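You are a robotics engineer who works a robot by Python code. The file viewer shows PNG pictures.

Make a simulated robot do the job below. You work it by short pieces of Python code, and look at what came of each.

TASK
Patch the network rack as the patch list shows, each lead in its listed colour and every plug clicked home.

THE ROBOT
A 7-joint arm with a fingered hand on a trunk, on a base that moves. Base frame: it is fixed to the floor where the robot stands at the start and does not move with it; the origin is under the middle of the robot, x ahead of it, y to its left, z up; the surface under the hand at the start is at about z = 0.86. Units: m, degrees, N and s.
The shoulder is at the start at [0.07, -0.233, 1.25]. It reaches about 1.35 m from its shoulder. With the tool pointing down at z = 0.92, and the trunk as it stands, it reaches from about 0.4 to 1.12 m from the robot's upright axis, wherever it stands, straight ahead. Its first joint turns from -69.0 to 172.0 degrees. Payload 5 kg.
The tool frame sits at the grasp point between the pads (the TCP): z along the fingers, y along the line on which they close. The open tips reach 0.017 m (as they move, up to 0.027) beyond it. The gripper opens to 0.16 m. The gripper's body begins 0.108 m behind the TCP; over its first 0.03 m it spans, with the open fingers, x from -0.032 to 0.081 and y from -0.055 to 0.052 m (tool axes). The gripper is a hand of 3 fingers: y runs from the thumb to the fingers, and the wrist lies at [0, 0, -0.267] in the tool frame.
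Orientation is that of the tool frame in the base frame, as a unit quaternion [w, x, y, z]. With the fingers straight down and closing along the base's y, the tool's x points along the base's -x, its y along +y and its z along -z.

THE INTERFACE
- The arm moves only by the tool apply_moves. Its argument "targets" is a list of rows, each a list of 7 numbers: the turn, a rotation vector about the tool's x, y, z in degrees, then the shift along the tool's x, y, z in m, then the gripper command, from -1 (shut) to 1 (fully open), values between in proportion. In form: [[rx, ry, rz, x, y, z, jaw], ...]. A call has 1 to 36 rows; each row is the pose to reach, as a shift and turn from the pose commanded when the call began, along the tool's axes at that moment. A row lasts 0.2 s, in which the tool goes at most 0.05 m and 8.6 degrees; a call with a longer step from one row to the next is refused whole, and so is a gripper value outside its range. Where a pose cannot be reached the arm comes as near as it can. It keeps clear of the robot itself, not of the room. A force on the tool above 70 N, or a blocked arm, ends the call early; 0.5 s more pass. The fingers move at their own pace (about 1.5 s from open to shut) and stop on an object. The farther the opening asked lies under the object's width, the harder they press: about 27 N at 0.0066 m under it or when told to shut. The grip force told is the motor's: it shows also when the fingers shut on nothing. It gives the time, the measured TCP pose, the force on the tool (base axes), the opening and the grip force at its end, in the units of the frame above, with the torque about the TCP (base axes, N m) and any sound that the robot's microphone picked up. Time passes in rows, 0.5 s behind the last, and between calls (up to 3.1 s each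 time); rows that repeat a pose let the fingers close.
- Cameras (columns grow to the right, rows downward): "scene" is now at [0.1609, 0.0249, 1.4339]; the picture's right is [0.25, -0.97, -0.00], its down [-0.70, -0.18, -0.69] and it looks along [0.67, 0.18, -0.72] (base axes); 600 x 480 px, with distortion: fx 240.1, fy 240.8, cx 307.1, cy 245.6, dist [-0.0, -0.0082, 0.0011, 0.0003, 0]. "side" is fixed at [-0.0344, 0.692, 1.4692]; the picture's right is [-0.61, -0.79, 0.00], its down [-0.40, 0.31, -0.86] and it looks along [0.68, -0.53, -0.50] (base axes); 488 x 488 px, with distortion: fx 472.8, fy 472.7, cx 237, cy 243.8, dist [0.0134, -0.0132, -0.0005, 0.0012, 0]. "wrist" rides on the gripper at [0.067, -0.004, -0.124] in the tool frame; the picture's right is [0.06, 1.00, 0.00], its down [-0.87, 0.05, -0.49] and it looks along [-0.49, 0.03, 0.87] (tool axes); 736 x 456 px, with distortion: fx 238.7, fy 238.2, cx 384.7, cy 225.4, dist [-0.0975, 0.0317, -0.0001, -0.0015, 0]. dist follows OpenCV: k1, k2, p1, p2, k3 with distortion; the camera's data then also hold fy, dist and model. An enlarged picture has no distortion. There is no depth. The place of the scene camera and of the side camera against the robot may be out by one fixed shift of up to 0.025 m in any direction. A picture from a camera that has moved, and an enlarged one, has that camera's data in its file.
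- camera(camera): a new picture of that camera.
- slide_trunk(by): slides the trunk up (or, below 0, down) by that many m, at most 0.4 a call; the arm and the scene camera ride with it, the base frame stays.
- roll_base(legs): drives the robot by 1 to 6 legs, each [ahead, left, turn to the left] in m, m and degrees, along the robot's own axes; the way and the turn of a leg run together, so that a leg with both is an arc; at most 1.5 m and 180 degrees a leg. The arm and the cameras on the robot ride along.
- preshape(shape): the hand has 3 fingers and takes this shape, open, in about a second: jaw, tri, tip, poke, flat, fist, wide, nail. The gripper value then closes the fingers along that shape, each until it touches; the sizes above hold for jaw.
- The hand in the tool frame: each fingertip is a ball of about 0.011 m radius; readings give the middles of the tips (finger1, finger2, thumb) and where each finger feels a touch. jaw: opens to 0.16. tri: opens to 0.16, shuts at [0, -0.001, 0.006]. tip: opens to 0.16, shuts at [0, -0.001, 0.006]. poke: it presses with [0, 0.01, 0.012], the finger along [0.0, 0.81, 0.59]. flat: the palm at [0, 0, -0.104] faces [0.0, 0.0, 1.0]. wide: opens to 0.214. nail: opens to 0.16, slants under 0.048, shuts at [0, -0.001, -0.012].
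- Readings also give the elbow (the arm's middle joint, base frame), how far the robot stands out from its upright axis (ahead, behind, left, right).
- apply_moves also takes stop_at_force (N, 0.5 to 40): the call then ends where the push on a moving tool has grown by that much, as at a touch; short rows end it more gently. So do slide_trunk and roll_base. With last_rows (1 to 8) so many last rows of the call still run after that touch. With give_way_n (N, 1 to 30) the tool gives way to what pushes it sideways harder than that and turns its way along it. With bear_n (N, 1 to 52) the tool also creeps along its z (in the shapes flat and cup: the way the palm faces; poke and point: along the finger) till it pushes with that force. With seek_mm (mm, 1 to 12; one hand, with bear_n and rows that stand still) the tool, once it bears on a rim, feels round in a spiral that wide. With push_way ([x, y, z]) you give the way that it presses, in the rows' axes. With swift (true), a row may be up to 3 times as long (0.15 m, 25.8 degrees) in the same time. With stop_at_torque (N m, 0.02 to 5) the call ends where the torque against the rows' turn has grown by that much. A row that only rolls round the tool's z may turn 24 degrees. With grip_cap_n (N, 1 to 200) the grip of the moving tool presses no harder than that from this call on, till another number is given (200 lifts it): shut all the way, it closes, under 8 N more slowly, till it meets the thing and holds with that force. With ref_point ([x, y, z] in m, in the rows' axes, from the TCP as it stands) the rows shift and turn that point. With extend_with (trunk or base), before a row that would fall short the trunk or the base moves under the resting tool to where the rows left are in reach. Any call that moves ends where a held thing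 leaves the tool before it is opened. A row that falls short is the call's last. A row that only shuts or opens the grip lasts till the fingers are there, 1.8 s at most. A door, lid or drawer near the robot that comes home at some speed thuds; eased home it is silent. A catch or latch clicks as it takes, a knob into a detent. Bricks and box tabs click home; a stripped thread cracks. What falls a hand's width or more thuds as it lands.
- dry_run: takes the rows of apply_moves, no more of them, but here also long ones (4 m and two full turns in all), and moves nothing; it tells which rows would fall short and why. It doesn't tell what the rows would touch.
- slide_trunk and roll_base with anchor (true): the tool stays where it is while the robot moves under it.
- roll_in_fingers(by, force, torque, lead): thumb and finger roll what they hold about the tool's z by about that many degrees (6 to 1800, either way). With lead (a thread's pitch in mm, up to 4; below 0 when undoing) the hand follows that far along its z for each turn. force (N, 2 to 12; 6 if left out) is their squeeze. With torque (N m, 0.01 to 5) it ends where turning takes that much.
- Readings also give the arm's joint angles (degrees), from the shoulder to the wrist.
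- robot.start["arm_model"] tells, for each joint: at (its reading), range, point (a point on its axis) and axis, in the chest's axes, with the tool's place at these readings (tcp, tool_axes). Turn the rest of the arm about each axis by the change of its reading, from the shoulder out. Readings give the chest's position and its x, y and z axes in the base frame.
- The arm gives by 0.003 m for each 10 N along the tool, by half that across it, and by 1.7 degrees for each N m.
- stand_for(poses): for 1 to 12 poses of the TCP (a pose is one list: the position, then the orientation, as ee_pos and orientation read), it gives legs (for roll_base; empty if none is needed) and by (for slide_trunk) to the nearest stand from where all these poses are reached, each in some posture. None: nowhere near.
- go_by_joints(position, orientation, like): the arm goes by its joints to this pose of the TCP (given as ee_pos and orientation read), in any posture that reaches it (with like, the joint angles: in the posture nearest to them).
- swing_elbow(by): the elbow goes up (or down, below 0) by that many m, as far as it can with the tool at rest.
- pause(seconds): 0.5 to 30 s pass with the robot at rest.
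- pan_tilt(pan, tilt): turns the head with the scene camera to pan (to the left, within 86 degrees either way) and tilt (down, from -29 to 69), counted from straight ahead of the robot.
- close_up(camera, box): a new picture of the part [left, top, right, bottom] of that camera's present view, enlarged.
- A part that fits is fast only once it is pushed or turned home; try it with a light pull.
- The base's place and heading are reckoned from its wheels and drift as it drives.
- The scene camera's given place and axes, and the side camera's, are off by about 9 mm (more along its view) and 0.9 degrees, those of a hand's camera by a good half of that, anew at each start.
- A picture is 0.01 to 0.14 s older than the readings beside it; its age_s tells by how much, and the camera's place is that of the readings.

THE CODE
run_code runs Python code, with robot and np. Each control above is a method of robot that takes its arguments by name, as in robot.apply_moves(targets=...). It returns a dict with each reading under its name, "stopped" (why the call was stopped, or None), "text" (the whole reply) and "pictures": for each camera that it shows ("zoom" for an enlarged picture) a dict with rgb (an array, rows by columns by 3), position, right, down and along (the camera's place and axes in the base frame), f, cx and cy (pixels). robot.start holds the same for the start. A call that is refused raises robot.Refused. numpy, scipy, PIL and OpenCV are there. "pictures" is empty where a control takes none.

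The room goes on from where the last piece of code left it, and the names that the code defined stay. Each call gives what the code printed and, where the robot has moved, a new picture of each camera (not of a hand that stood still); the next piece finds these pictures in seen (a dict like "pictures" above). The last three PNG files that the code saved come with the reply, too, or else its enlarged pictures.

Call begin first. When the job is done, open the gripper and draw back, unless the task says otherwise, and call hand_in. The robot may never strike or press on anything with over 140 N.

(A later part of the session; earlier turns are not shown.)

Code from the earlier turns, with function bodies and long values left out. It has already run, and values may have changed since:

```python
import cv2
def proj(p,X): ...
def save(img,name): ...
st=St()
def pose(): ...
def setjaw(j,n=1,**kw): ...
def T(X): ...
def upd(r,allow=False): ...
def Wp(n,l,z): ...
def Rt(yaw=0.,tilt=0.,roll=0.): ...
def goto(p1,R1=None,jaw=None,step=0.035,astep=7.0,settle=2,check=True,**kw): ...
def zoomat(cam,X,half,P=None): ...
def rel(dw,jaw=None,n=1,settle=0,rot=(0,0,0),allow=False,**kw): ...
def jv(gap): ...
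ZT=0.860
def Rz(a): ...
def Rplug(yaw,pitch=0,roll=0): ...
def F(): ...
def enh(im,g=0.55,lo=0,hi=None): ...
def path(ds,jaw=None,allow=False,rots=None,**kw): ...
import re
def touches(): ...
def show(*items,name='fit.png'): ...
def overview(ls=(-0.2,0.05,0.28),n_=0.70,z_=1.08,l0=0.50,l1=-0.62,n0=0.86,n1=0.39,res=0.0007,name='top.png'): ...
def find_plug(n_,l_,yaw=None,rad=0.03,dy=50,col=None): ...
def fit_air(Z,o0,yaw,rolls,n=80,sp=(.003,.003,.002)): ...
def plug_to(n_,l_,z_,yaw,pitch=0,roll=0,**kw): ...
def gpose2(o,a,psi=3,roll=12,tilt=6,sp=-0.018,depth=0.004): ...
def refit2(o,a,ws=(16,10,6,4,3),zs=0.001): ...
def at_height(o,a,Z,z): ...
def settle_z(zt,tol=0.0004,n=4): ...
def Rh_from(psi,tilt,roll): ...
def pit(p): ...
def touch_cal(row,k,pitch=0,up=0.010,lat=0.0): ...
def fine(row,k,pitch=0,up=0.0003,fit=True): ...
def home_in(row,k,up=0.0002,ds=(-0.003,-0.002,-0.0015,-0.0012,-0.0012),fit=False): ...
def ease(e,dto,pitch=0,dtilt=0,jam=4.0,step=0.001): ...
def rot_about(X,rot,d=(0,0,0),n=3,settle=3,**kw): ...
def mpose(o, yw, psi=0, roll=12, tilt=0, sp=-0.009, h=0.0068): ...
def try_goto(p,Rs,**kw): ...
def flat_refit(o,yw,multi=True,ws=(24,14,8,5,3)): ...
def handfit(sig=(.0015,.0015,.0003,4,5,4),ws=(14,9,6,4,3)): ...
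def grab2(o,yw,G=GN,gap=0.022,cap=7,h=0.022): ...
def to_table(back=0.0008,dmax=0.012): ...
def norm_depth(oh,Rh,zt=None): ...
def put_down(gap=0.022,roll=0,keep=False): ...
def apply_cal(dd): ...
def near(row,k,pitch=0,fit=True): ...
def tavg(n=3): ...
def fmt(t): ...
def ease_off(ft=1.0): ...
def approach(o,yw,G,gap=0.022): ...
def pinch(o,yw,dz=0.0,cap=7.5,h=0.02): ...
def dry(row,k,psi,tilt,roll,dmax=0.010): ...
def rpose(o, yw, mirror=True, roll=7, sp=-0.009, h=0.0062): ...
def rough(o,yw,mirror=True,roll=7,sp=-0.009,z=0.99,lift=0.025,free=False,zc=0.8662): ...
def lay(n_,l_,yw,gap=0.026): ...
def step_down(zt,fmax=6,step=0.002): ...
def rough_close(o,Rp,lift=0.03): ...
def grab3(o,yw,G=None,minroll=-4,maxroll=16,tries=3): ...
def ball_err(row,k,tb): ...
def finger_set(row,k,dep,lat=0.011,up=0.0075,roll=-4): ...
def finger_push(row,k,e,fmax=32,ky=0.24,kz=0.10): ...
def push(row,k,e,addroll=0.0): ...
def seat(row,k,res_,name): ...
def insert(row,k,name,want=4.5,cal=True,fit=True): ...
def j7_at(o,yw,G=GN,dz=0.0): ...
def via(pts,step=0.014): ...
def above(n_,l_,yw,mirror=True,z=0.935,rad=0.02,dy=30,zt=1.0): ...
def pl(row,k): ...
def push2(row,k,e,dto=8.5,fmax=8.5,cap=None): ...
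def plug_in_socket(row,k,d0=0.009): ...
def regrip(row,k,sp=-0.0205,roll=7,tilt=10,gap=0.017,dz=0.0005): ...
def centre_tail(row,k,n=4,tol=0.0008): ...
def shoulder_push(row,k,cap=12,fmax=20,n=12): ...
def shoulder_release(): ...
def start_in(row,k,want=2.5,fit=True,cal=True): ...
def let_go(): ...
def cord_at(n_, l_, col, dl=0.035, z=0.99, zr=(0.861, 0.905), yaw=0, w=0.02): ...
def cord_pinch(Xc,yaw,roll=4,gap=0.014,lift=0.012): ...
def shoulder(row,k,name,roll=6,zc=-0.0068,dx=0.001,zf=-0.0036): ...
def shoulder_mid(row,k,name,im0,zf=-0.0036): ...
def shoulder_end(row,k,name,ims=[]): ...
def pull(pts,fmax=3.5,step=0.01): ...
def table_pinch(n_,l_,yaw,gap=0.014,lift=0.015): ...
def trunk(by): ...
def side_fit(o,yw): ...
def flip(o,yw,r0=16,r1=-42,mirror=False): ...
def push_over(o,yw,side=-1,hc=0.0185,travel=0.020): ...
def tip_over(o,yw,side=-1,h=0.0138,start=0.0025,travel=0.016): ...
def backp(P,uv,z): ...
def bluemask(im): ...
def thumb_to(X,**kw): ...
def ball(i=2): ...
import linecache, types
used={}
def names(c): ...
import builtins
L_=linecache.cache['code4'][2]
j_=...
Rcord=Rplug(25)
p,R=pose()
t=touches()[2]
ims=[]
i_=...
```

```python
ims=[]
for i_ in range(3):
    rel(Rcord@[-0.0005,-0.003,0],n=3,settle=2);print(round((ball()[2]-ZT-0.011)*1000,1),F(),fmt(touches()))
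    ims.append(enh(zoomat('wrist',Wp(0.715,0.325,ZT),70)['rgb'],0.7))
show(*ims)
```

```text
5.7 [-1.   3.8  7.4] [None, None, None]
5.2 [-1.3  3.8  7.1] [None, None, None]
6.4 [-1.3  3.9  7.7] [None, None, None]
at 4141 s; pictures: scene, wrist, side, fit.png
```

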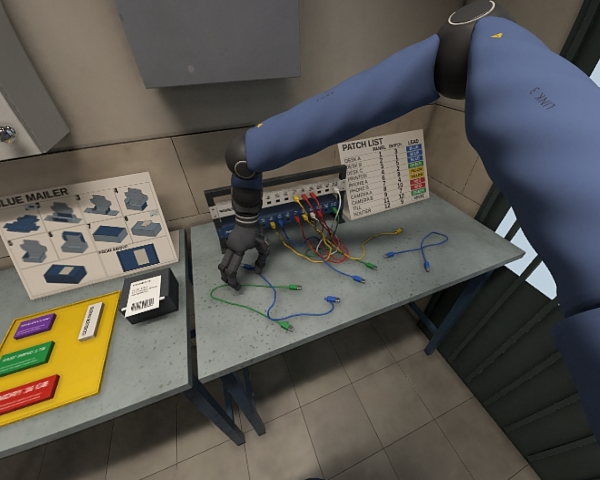

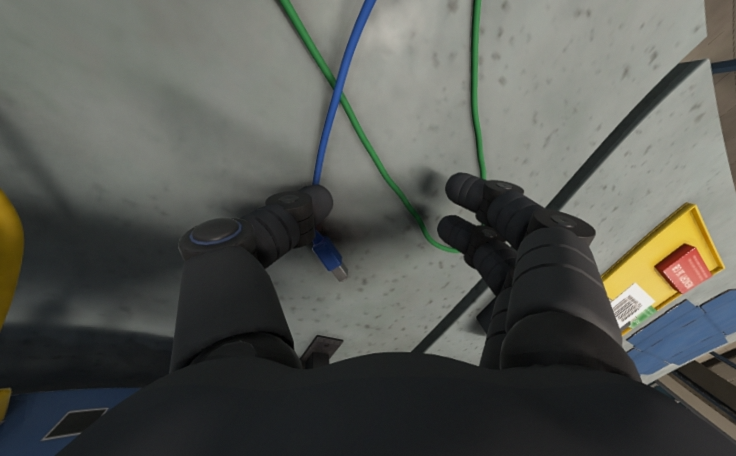

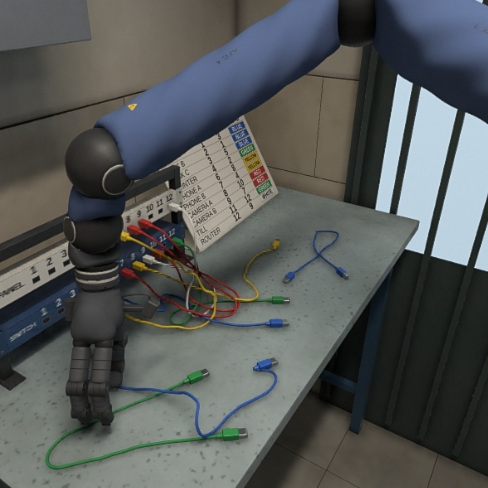

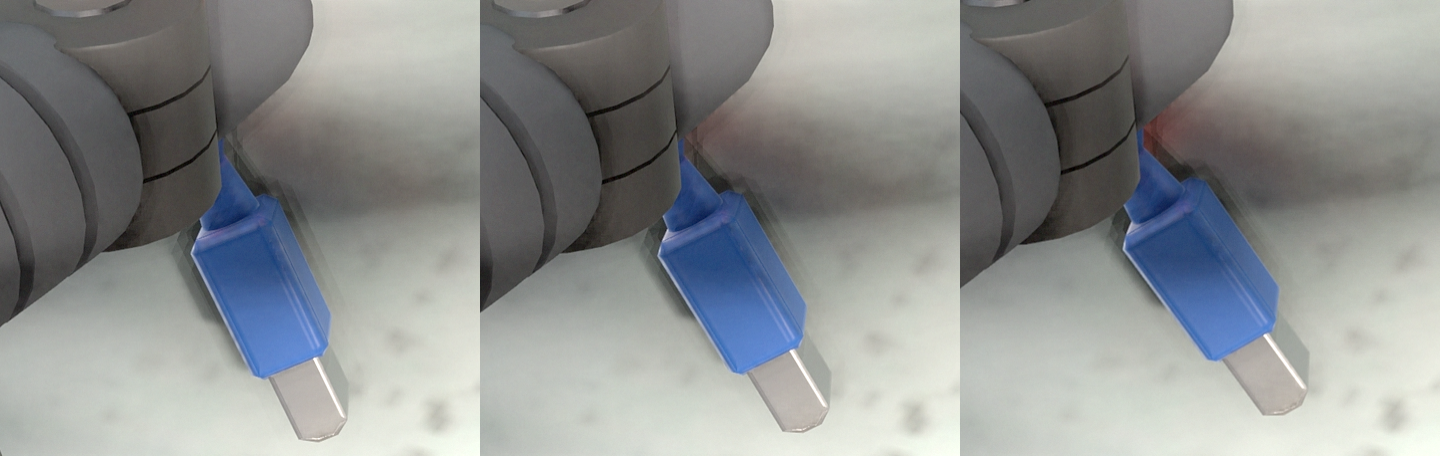

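```python
rel([0,0,0.04],n=5,settle=1)
o=Wp(0.722,0.335,ZT+0.007);yw=60
R=Rt(yw,0,6);goto(o-Rplug(yw)[:,0]*0.012+[0,0,0.04],R,jaw=jv(0.04),settle=3,stop_at_force=4);upd(robot.pause(seconds=0.8))
o,yw=find_plug(0.716,0.325,yw,rad=0.02,dy=30)
o,a_=side_fit(o,yw);yw=a_[0];print(T(o),a_)
```

```text
found [0.709  0.3288 0.866 ] 90 0.60
192 [0.7065 0.3274 0.8672] [99.8  1.1 89.6] 0.70
177 [0.7064 0.3273 0.8695] [100.7   7.5  65.9] 0.57
169 [0.7068 0.3279 0.8656] [ 99.7  -0.  -12.2] 0.67
[0.7065 0.3274 0.867 ] [99.8353  1.1283 89.637 ]
at 4146 s; pictures: scene, wrist, side, fit.png
```

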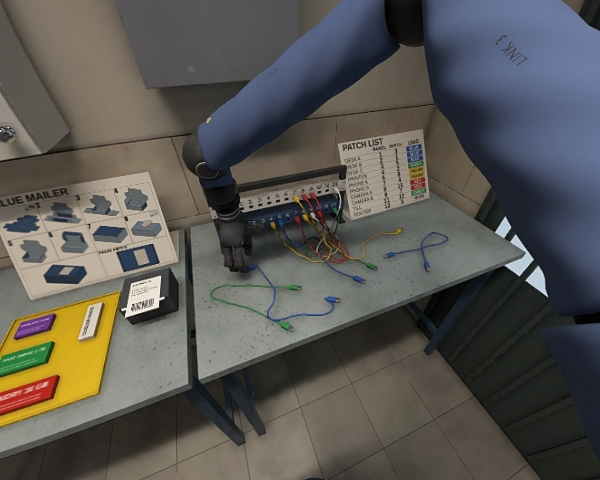

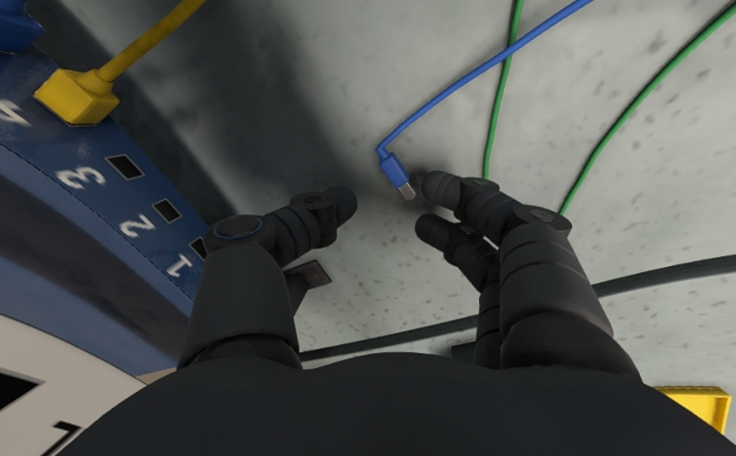

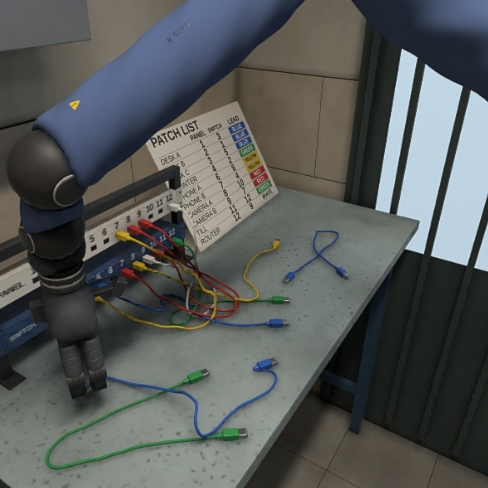

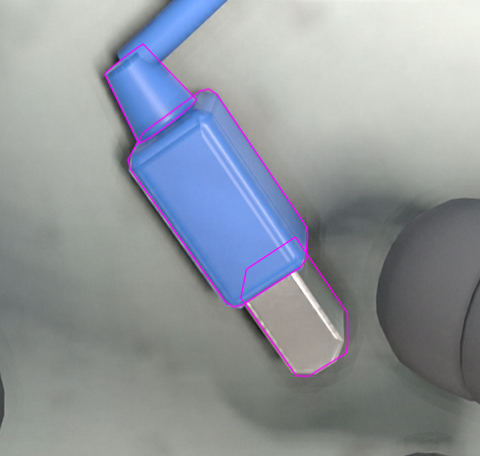

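```python
Rp_=Rplug(yw);R=Rt(yw,10,4);ft=np.array(st.r['fingertips'])
setjaw(jv(0.02),n=2);upd(robot.pause(seconds=0.8));ft=np.array(st.r['fingertips']);print(ft,[round((R@f)[2]*1000,1) for f in ft])
X=o+Rp_@[-0.012,-0.0015,0];X[2]=ZT+0.0138+0.011
goto(X+[0,0,0.02]-R@ft[2],R,settle=3,stop_at_force=4);upd(robot.pause(seconds=0.6))
goto(X+[0,0,0.006]-R@ft[2],R,step=0.008,settle=3,stop_at_force=3);upd(robot.pause(seconds=0.5))
d=(X-ball())*[1,1,0];print(d);rel(d,n=1,settle=2)
for i_ in range(10):
    rel([0,0,-0.0012],n=1,settle=3);print(round((ball()[2]-ZT-0.011)*1000,1),F(),fmt(touches()))
    if F()[2]>2: break
p,R=pose();t=touches()[2]
print(Rp_.T@(ball()-o)*1000)
if t is not None: print(Rp_.T@(p+R@t-ball())*1000)
show(enh(zoomat('wrist',o,62)['rgb'],0.7))
```

```text
[[ 0.0152  0.0212  0.0073]
 [-0.0148  0.0201  0.0063]
 [-0.0003 -0.0209  0.0056]] [np.float64(-11.3), np.float64(-5.0), np.float64(-4.0)]
[ 0.0006 -0.0005 -0.    ]
17.7 [-0.2 -0.1  0.1] [None, None, None]
17.1 [ 0.3 -0.1  0.2] [None, None, None]
16.1 [0.3 0.3 0.5] [None, None, None]
16.3 [ 0.1 -0.5  4. ] [None, None, [6.5, -25.4, 19.2]]
[-11.8594  -2.0367  20.3142]
[ -3.8979  -4.5115 -14.4977]
at 4158 s; pictures: scene, wrist, side, fit.png
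```

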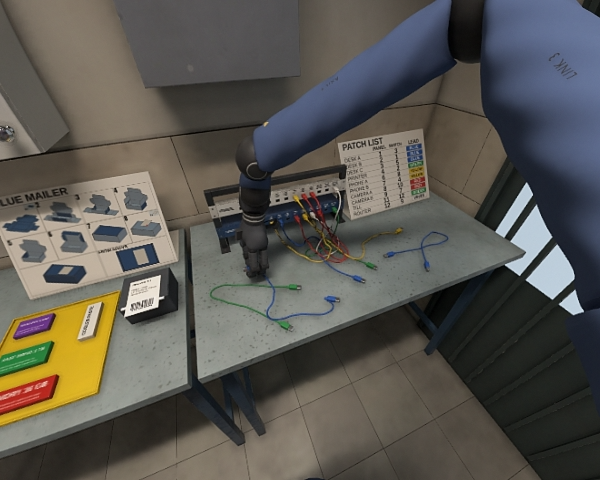

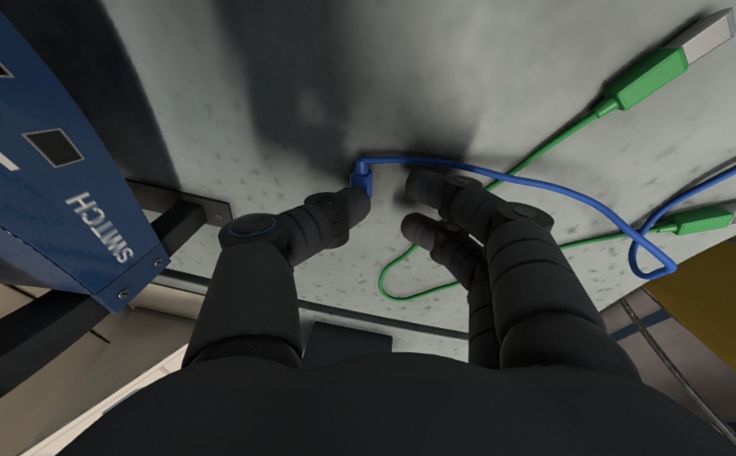

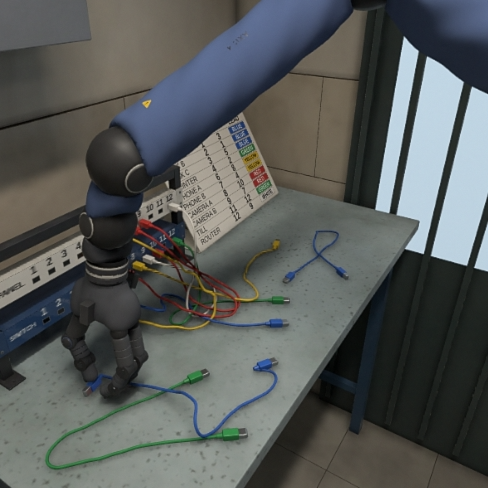

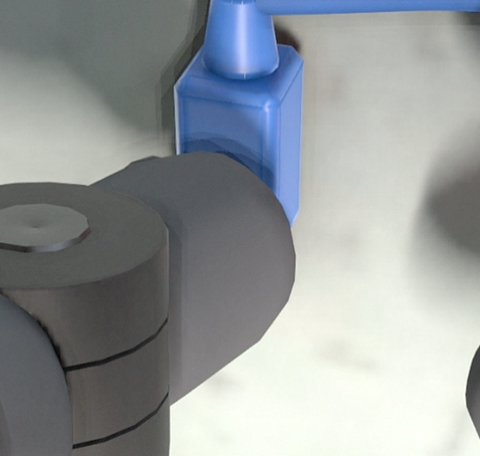

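```python
rel([0,0,0.003],n=2,settle=1);rel(Rp_@[0.002,0.0032,0],n=2,settle=2)
for i_ in range(10):
    rel([0,0,-0.001],n=1,settle=3)
    if F()[2]>1.8: break
p,R=pose();t=touches()[2];print(round((ball()[2]-ZT-0.011)*1000,1),F(),None if t is None else Rp_.T@(p+R@t-o)*1000)
ims=[]
for dy_,dz_ in((-0.004,-0.0003),(-0.004,-0.0007),(-0.004,-0.0007),(-0.004,-0.0008)):
    rel(Rp_@[0,dy_,0]+[0,0,dz_],n=4,settle=2);p,R=pose();t=touches()[2];print((Rp_.T@(ball()-o)*1000).round(1),F(),None if t is None else (Rp_.T@(p+R@t-o)*1000).round(1),fmt(touches()))
    ims.append(enh(zoomat('wrist',o,62)['rgb'],0.7))
show(*ims)
```

```text
16.7 [-0.  -0.5  3.3] [-15.3829  -1.8673   6.0683]
[-11.1  -6.1  20.6] [0.3 0.5 1.4] [-15.5  -8.9   4.7] [None, None, [7.5, -25.6, 20.0]]
[-9.7 -7.6 19.1] [0.7 0.3 3.2] [-12.3  -8.5   6.4] [None, None, [4.8, -21.7, 17.9]]
[-10.5 -11.6  19.1] [0.  0.1 0.4] None [None, None, None]
[-10.1 -15.9  18. ] [-0.3 -0.1  0.1] None [None, None, None]
at 4168 s; pictures: scene, wrist, side, fit.png
```

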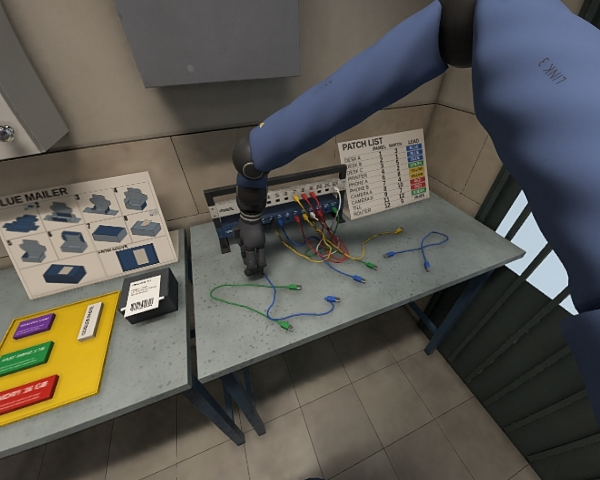

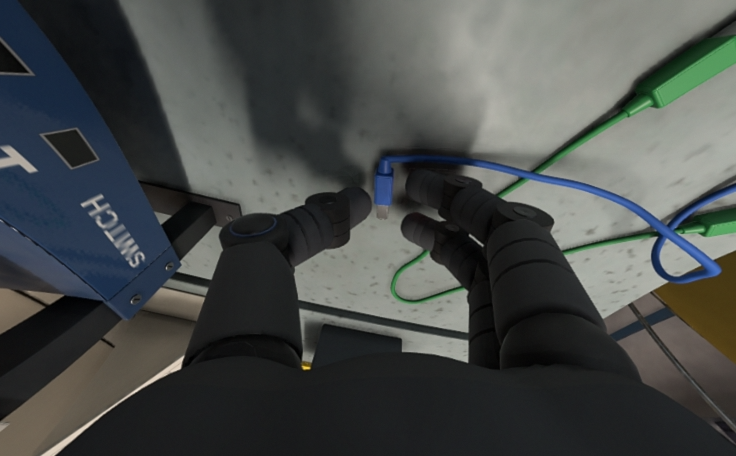

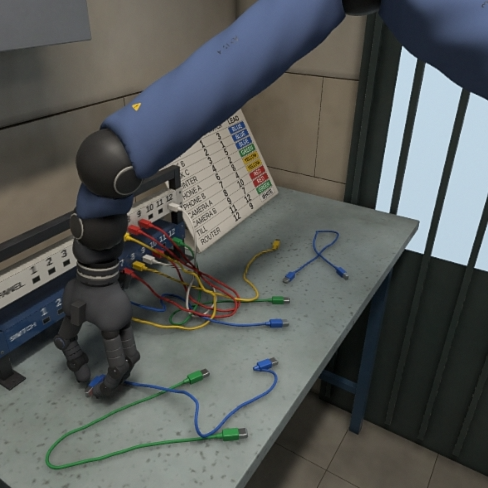

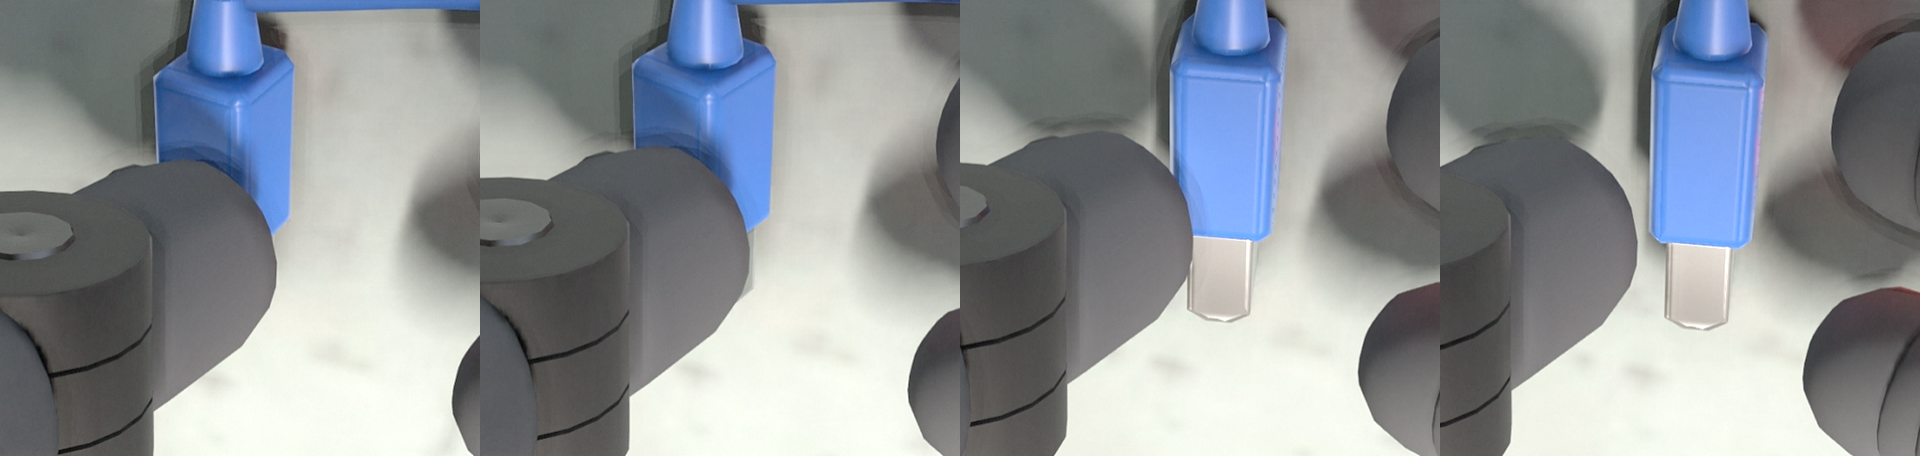

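```python
def stroke(o,yw,y0=0.0035,travel=0.022,n=11,f=2.0,prof=((0,0),(0.006,-0.0004),(0.012,-0.0008),(0.016,-0.0016),(0.022,-0.003))):
    Rp=Rplug(yw);R=Rt(yw,4,4);tb=np.array([0,-0.0209,0.0056])
    X=o+Rp@[-0.010,y0,0];X[2]=ZT+0.0138+0.011+0.0033
    goto(X+[0,0,0.005]-R@tb,R,step=0.008,settle=3,stop_at_force=3,jaw=jv(0.02));upd(robot.pause(seconds=0.5))
    p,Rn=pose();rel((X-(p+Rn@tb))*[1,1,0],n=1,settle=2)
    for i in range(12):
        rel([0,0,-0.0009],n=1,settle=3)
        if F()[2]>f: break
    p,Rn=pose();t=touches()[2];print((Rp.T@(p+Rn@tb-o)*1000).round(1),F(),None if t is None else (Rp.T@(p+Rn@t-o)*1000).round(1))
    im0=enh(zoomat('wrist',o,62)['rgb'],0.7)
    ss=np.linspace(0,travel,n+1)[1:];pr=np.array(prof)
    ds=[Rp@[0,-s,0]+[0,0,np.interp(s,pr[:,0],pr[:,1])] for s in ss];ds+=[ds[-1]+[0,0,h] for h in(0.002,0.006,0.012,0.012,0.012)]
    path(ds);upd(robot.pause(seconds=0.6));im1=enh(zoomat('wrist',o,62)['rgb'],0.7);show(im0,im1,name='s.png')
rel([0,0,0.012],n=3,settle=1);upd(robot.pause(seconds=0.6))
o,a_=side_fit(o,yw);yw=a_[0];print(T(o),a_)
stroke(o,yw)
```

```text
182 [0.7039 0.3261 0.8673] [99.7  0.7 89.7] 0.84
166 [0.7035 0.3261 0.8677] [100.6   3.2 -88.6] 0.57
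114 [0.7031 0.3267 0.8677] [101.4   5.4  -6.9] 0.67
[0.7038 0.3262 0.867 ] [99.7171  0.6704 89.7256]
[-10.6   2.9  20.8] [ 0.2 -0.   2.9] [-16.6  -0.9   7.6]
at 4184 s; pictures: scene, wrist, side, fit.png, s.png
```

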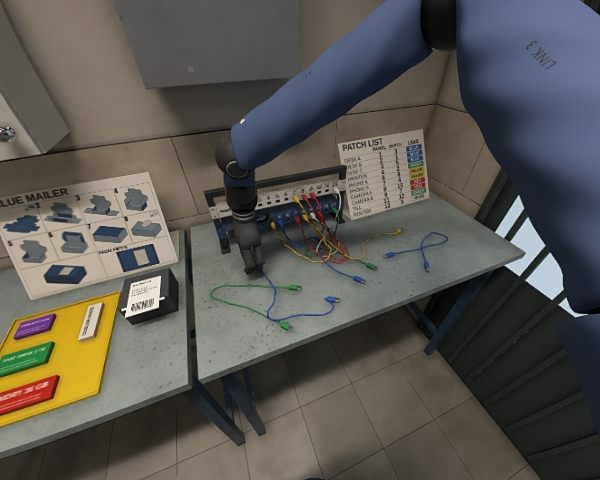

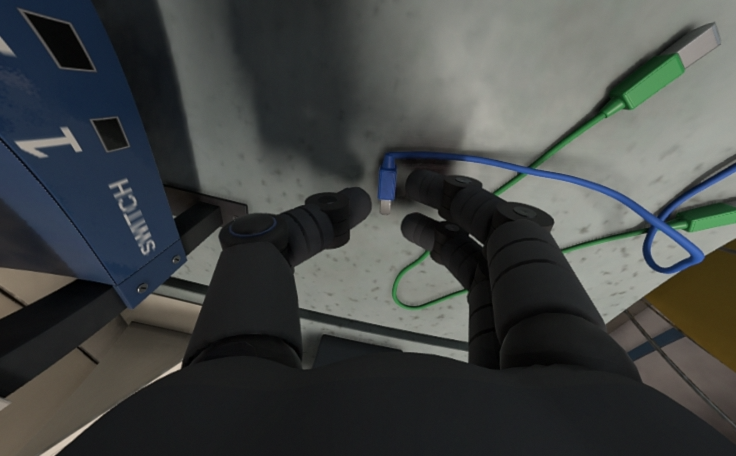

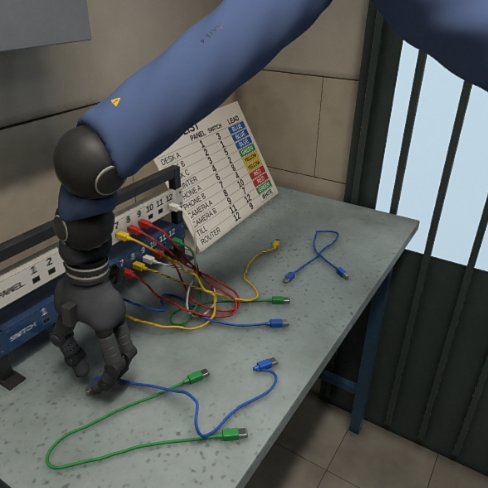

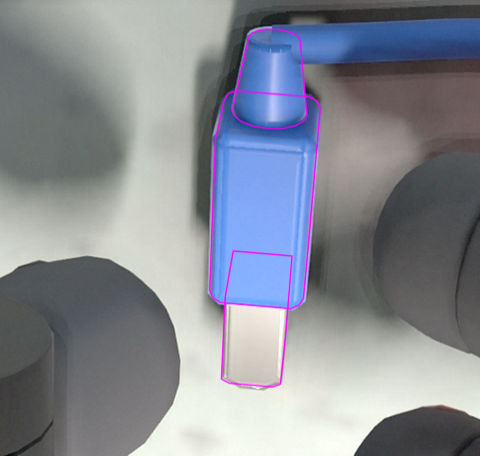

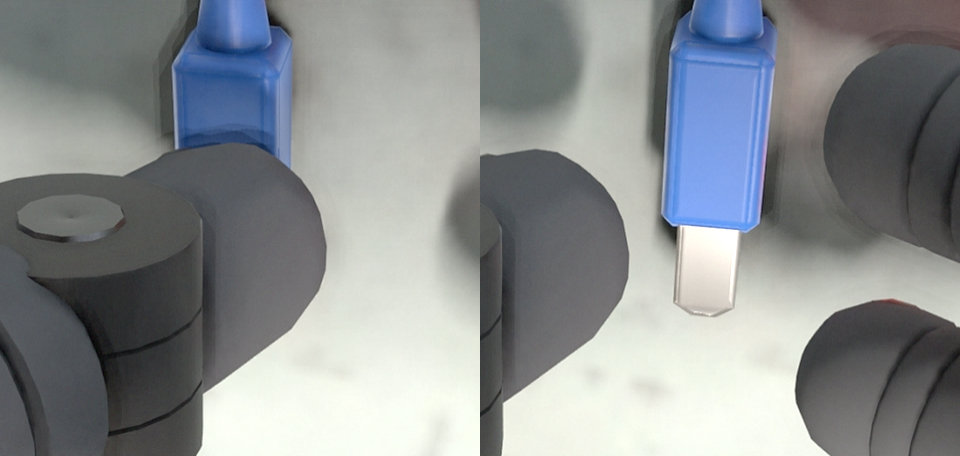

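```python
rel([0,0,0.05],n=4,settle=1);upd(robot.preshape(shape='nail'));st.jaw=1;setjaw(jv(0.03),n=2,grip_cap_n=5);upd(robot.pause(seconds=1))
o,a_=flip(o,yw,r0=7);yw=a_[0];print(T(o),a_)
```

```text
195 [0.7047 0.3239 0.8648] [98.5 -2.3 88. ] 0.91
173 [0.7054 0.3237 0.8669] [97.1  4.1 79.7] 0.87
142 [0.7034 0.3233 0.8671] [101.4   3.9 -81.8] 0.68
closed z 0.8649 [[12.5, 4.5, -7.2], [-13.4, 4.0, -7.0], [0.7, -7.4, -7.9]]
lifted 4.7 [[9.5, 4.2, -4.2], [-13.4, 3.3, -2.0], [3.4, -8.4, -2.6]]
[0.7047 0.323  0.867 ] [98.4576 -2.2507 87.9987]
at 4206 s; pictures: scene, wrist, side, fit.png
```

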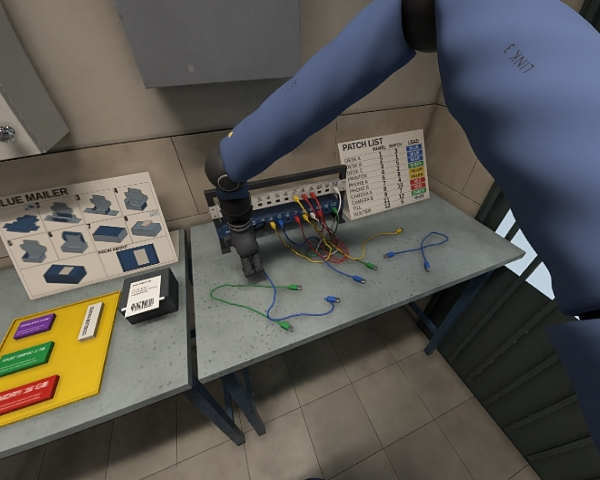

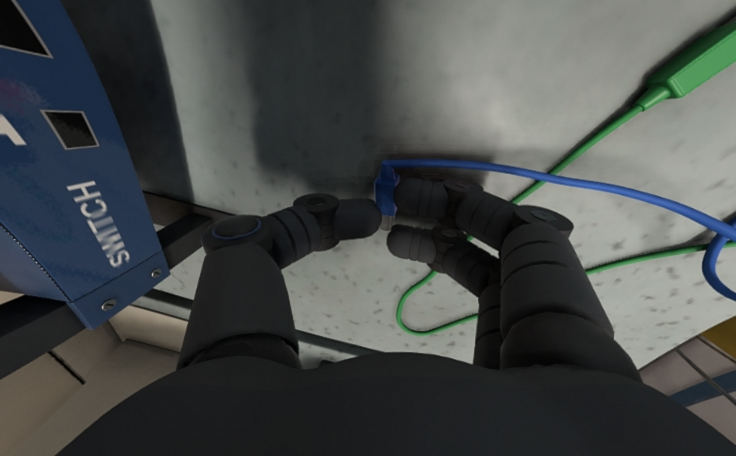

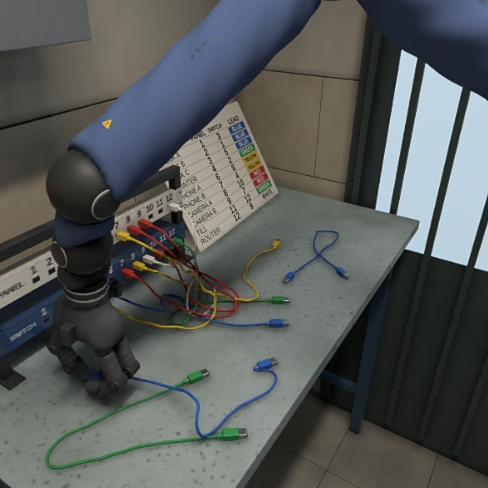

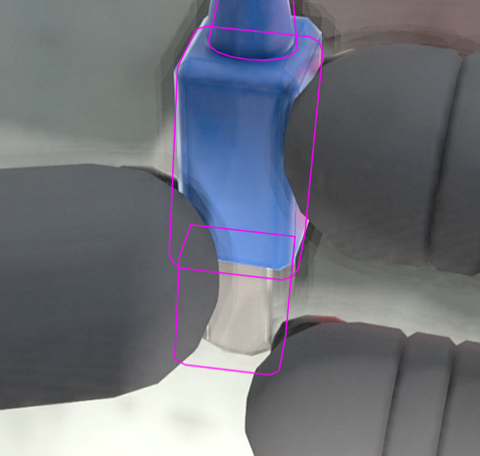

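```python
def tilt_drop(n_,l_,yw,roll=-35,h=0.034,gap=0.03):
    plug_to(n_,l_,ZT+h+0.005,yw,step=0.012,settle=1,stop_at_force=4)
    plug_to(n_,l_,ZT+h,yw,0,roll,step=0.012,settle=3,stop_at_force=4);p,R=pose();print('tool z axis',T(R[:,2]),'plug at',T(p+R@st.oh),fmt(touches()))
    setjaw(jv(gap),n=3);upd(robot.pause(seconds=0.8))
    rel([0,0,0.02],n=2,settle=0)
    o=Wp(n_,l_,ZT+0.006);R=Rt(yw,0,4);goto(o-Rplug(yw)[:,0]*0.01+[0,0,0.06],R,jaw=jv(0.046),settle=3,stop_at_force=4);upd(robot.pause(seconds=0.8))
    c=T(o-Rplug(yw)[:,0]*0.012);o,yw=find_plug(c[0],c[1],yw,rad=0.035,dy=60);o,a=side_fit(o,yw);print(T(o),a);return o,a
o,a_=tilt_drop(0.735,0.335,25,roll=-30);yw=a_[0]
```

```text
tool z axis [ 0.2541 -0.5542 -0.7927] plug at [0.7344 0.3356 0.893 ] [[13.1, 4.8, -5.1], [-12.5, 3.4, -1.1], [1.8, -7.4, -1.3]]
found [0.7417 0.3319 0.866 ] 53 0.62
154 [0.7406 0.3319 0.8666] [55.4  0.3 90.7] 0.41
144 [0.7407 0.3322 0.8684] [57.3 10.  62.1] 0.54
139 [0.7409 0.3322 0.8679] [ 56.8   8.4 -16.9] 0.48
[0.7405 0.3318 0.867 ] [55.4021  0.2762 90.7451]
at 4219 s; pictures: scene, wrist, side, fit.png
```

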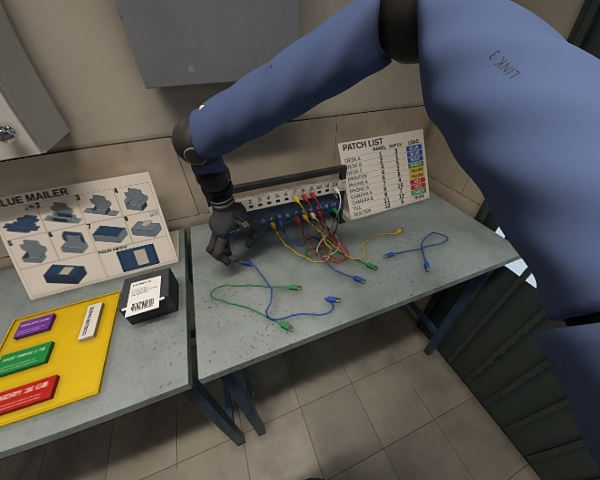

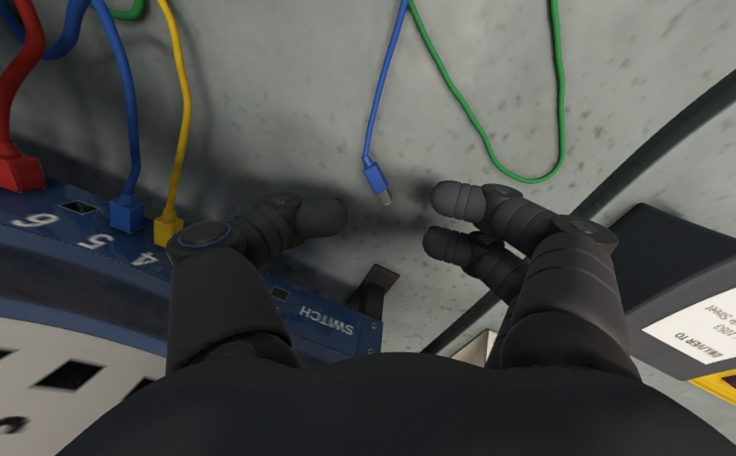

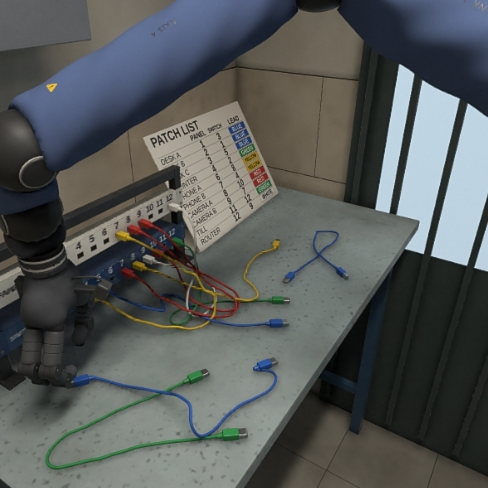

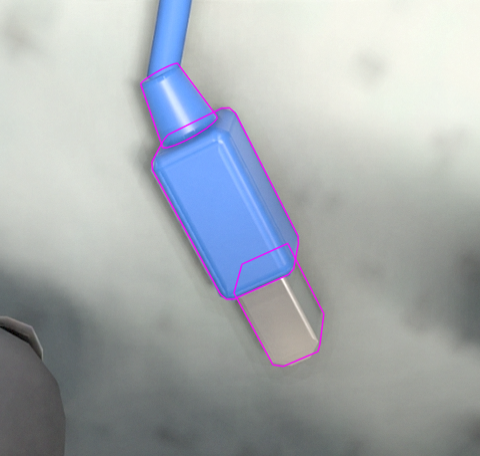

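```python
rel([0,0,0.08],n=4,settle=0)
overview(ls=(0.30,0.12),n_=0.58,z_=1.05,l0=0.50,l1=-0.10,n0=0.80,n1=0.38,res=0.0005)
Z=zoomat('wrist',Wp(0.497,0.125,ZT),50);save(enh(Z['rgb'],0.7),'z.png')
```

```text
at 4227 s; pictures: scene, wrist, side, top.png, z.png
```

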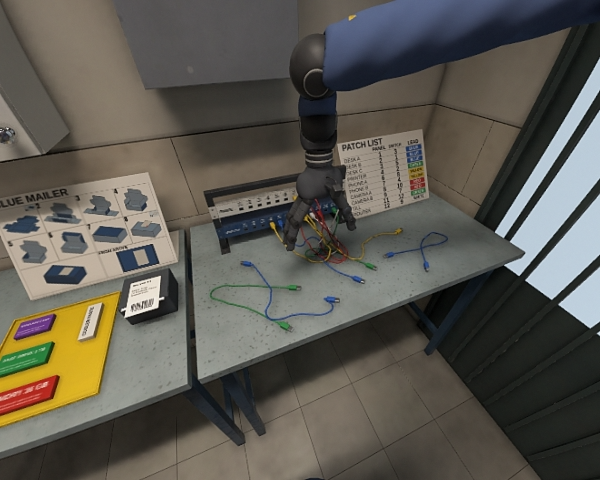

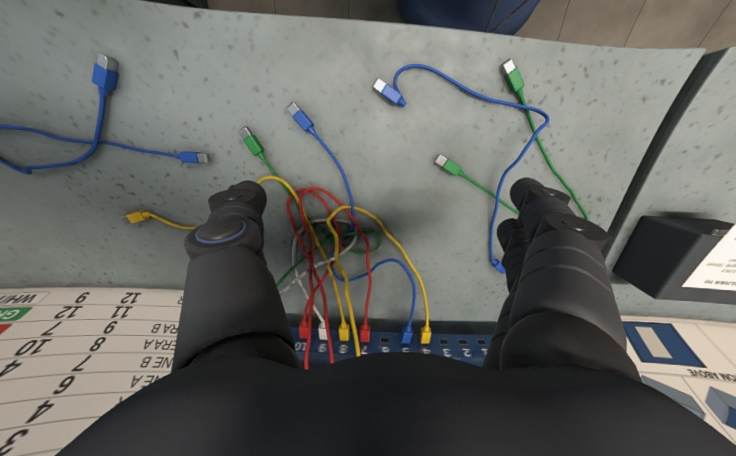

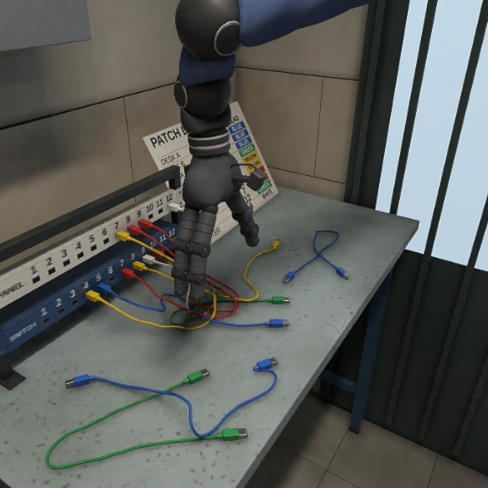

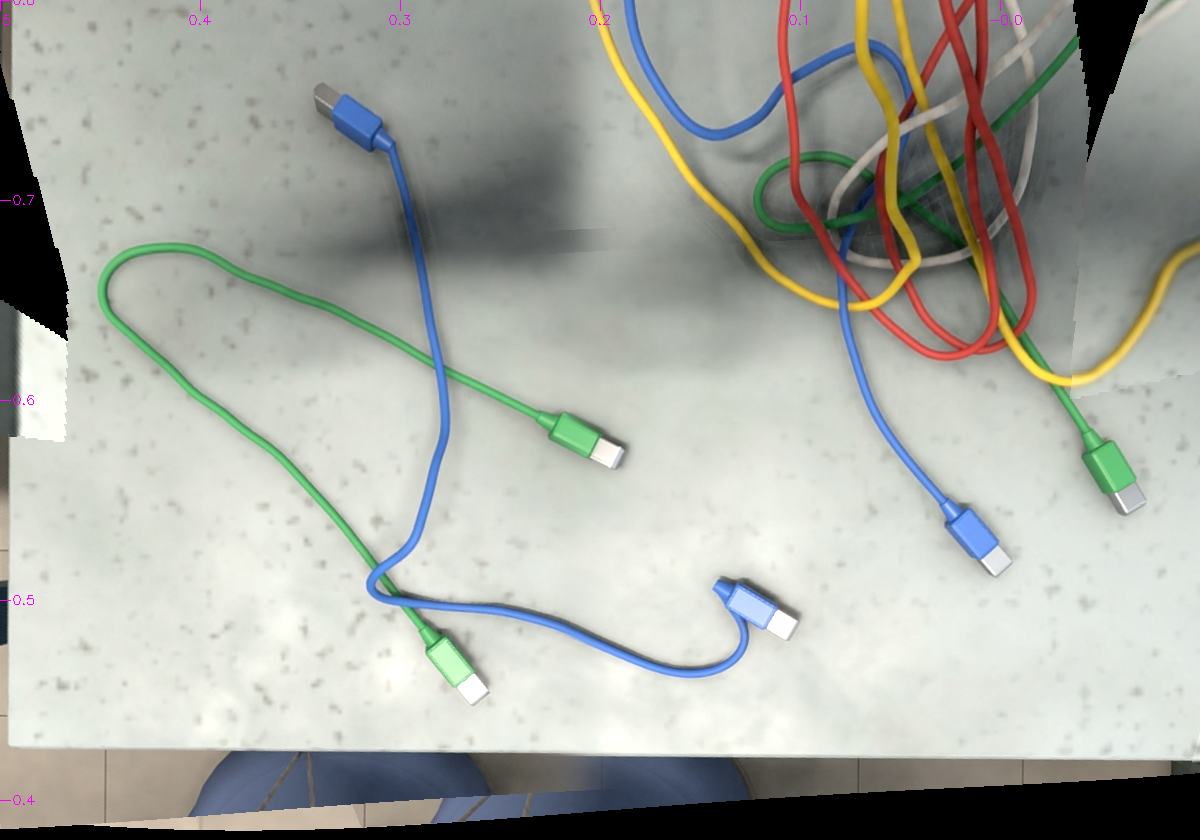

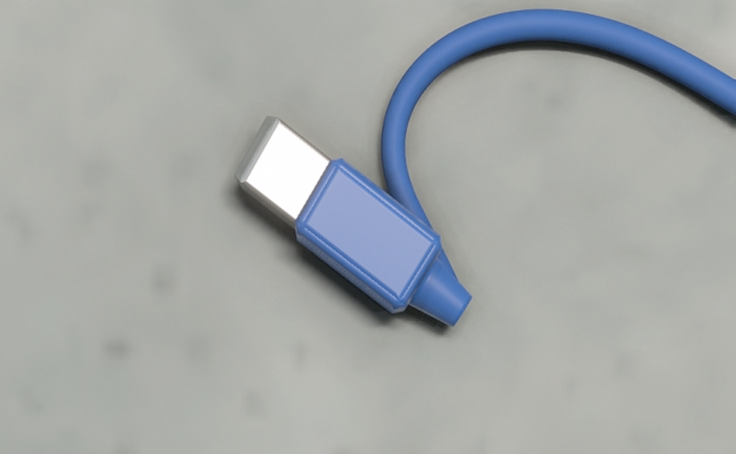

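```python
def colmask(im,col):
    im=im.astype(int);r,g,b=im[...,0],im[...,1],im[...,2]
    return {'blue':(b-r>35)&(b-g>15),'green':(g-r>20)&(g-b>12),'yellow':(r-b>45)&(g-b>30)}[col]
def cord_behind(o,yw,hd,dist=0.02,z=None):
    # cord centre 'dist' behind the boot, cord leaving roughly along -hd
    B0=o+Rplug(yw)@[-0.0326,0,0];z=z or ZT+0.007;Z=zoomat('wrist',B0-dist*Rplug(hd)[:,0],62)
    for k in('along','right','down','position'): Z[k]=np.array(Z[k])
    vs,us=np.nonzero(colmask(Z['rgb'],st.col));D=Z['along']+np.outer((us-Z['cx'])/Z['f'],Z['right'])+np.outer((vs-Z['cy'])/Z['f'],Z['down']);X=Z['position']+D*((z-Z['position'][2])/D[:,2])[:,None]
    L=(X-B0)@Rplug(hd);rr=np.hypot(L[:,0],L[:,1]);ok=(L[:,0]<-0.6*rr)
    a=X[ok&(abs(rr-dist+0.006)<0.002)].mean(0);b=X[ok&(abs(rr-dist-0.006)<0.002)].mean(0);c=X[ok&(abs(rr-dist)<0.002)].mean(0);d=T(a)-T(b)
    im=enh(Z['rgb'],0.7).copy()
    for q in(a,b,c): cv2.circle(im,tuple(int(x) for x in proj(Z,q)[0]),4,(255,0,255),1)
    show(im);return c,np.degrees(np.arctan2(d[1],d[0]))
R=Rt(12,0,4);X=Wp(0.712,0.30,0.92)
goto(X+[0,0,0.06],R,jaw=jv(0.046),settle=0);goto(X,R,settle=3,stop_at_force=4);upd(robot.pause(seconds=0.8))
o,a_=side_fit(o,yw);yw=a_[0];print(T(o),a_)
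Xc,hc=cord_behind(o,yw,10,0.024);print(T(Xc),hc)
```

```text
148 [0.7402 0.3311 0.8666] [55.4  0.2 90.9] 0.47
136 [0.7404 0.3314 0.868 ] [57.7 10.6 58.4] 0.68
126 [0.7396 0.3308 0.8671] [ 54.2  -4.9 -11.2] 0.63
[0.7399 0.331  0.867 ] [55.3821  0.1535 90.9384]
[0.6983 0.2978 0.867 ] 14.441150310938037
at 4233 s; pictures: scene, wrist, side, fit.png
```

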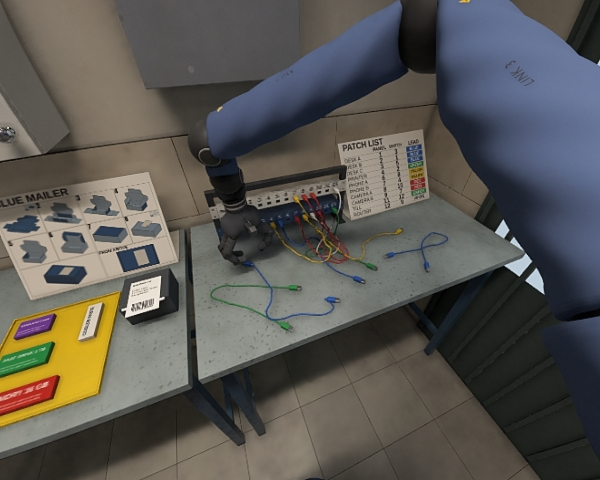

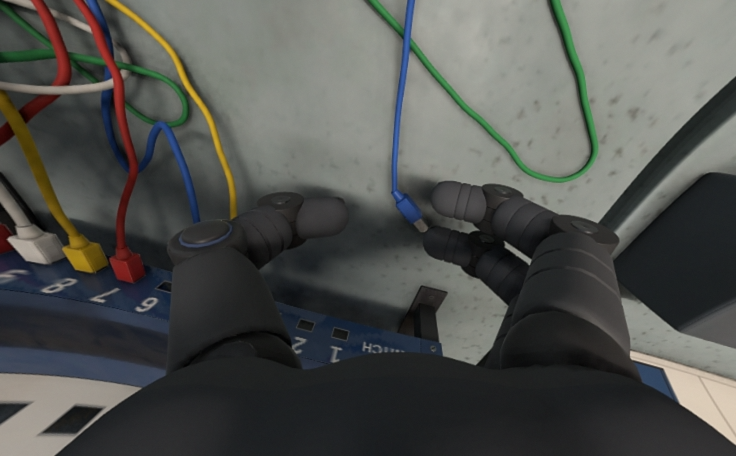

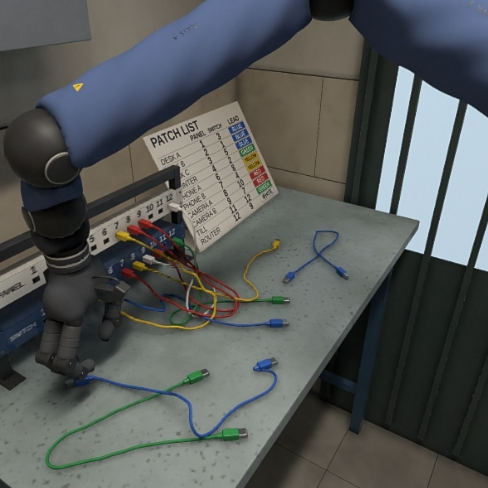

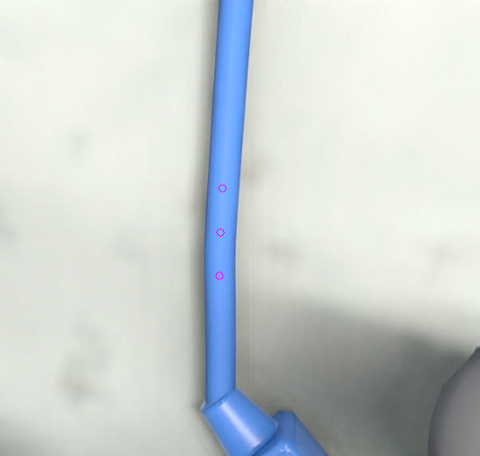

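```python
cord_pinch(Xc-0.009*Rplug(hc)[:,0],hc,roll=3)
```

```text
[0.6888 0.2948 0.8652] [-0.   0.2  0.1]
[None, None, None] [ 0.1  0.  -0.2]
at 4248 s; pictures: scene, wrist, side, fit.png
```

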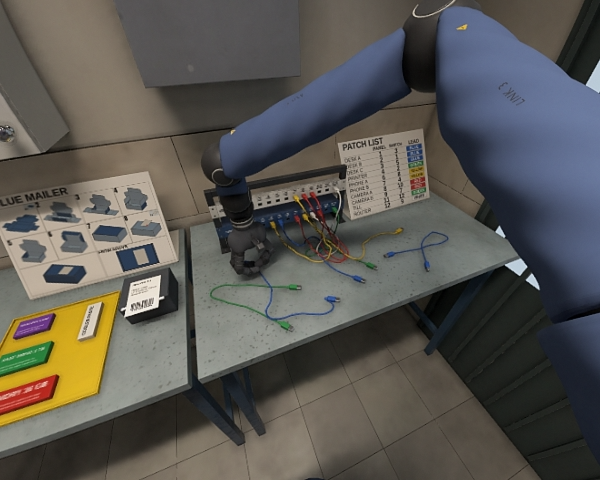

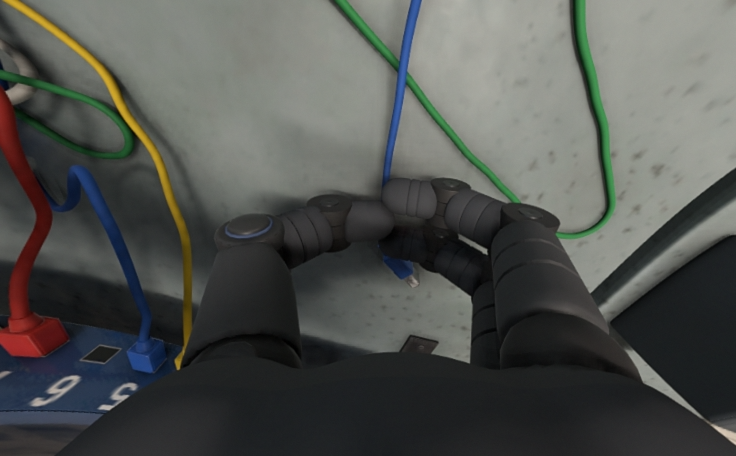

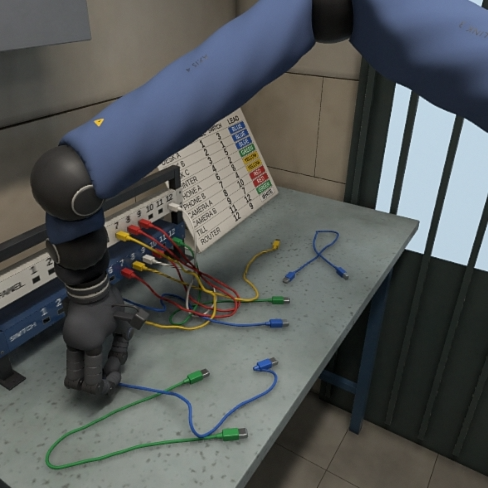

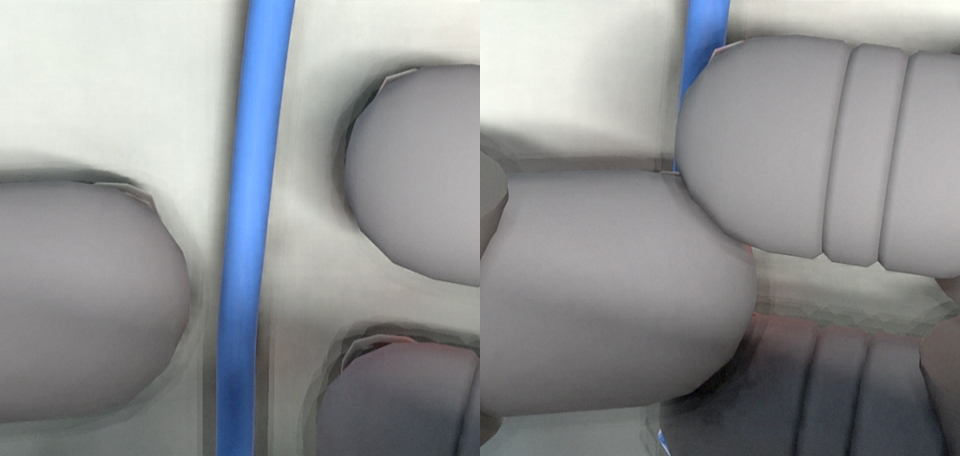

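```python
setjaw(jv(0.014),n=2);upd(robot.pause(seconds=0.6))
c_=T(Xc-0.009*Rplug(hc)[:,0])
table_pinch(c_[0],c_[1],hc,lift=0.012)
```

```text
[0.6891 0.296  0.8591] [-0.1  0.9 -0.4]
[0.6894 0.2955 0.8587] [-0.2  0.2  2.5] [[15.1, 6.5, -0.8], None, [-0.2, -9.5, -0.7]]
[None, None, None] [-0.   0.3 -0.2]
at 4261 s; pictures: scene, wrist, side, fit.png
```

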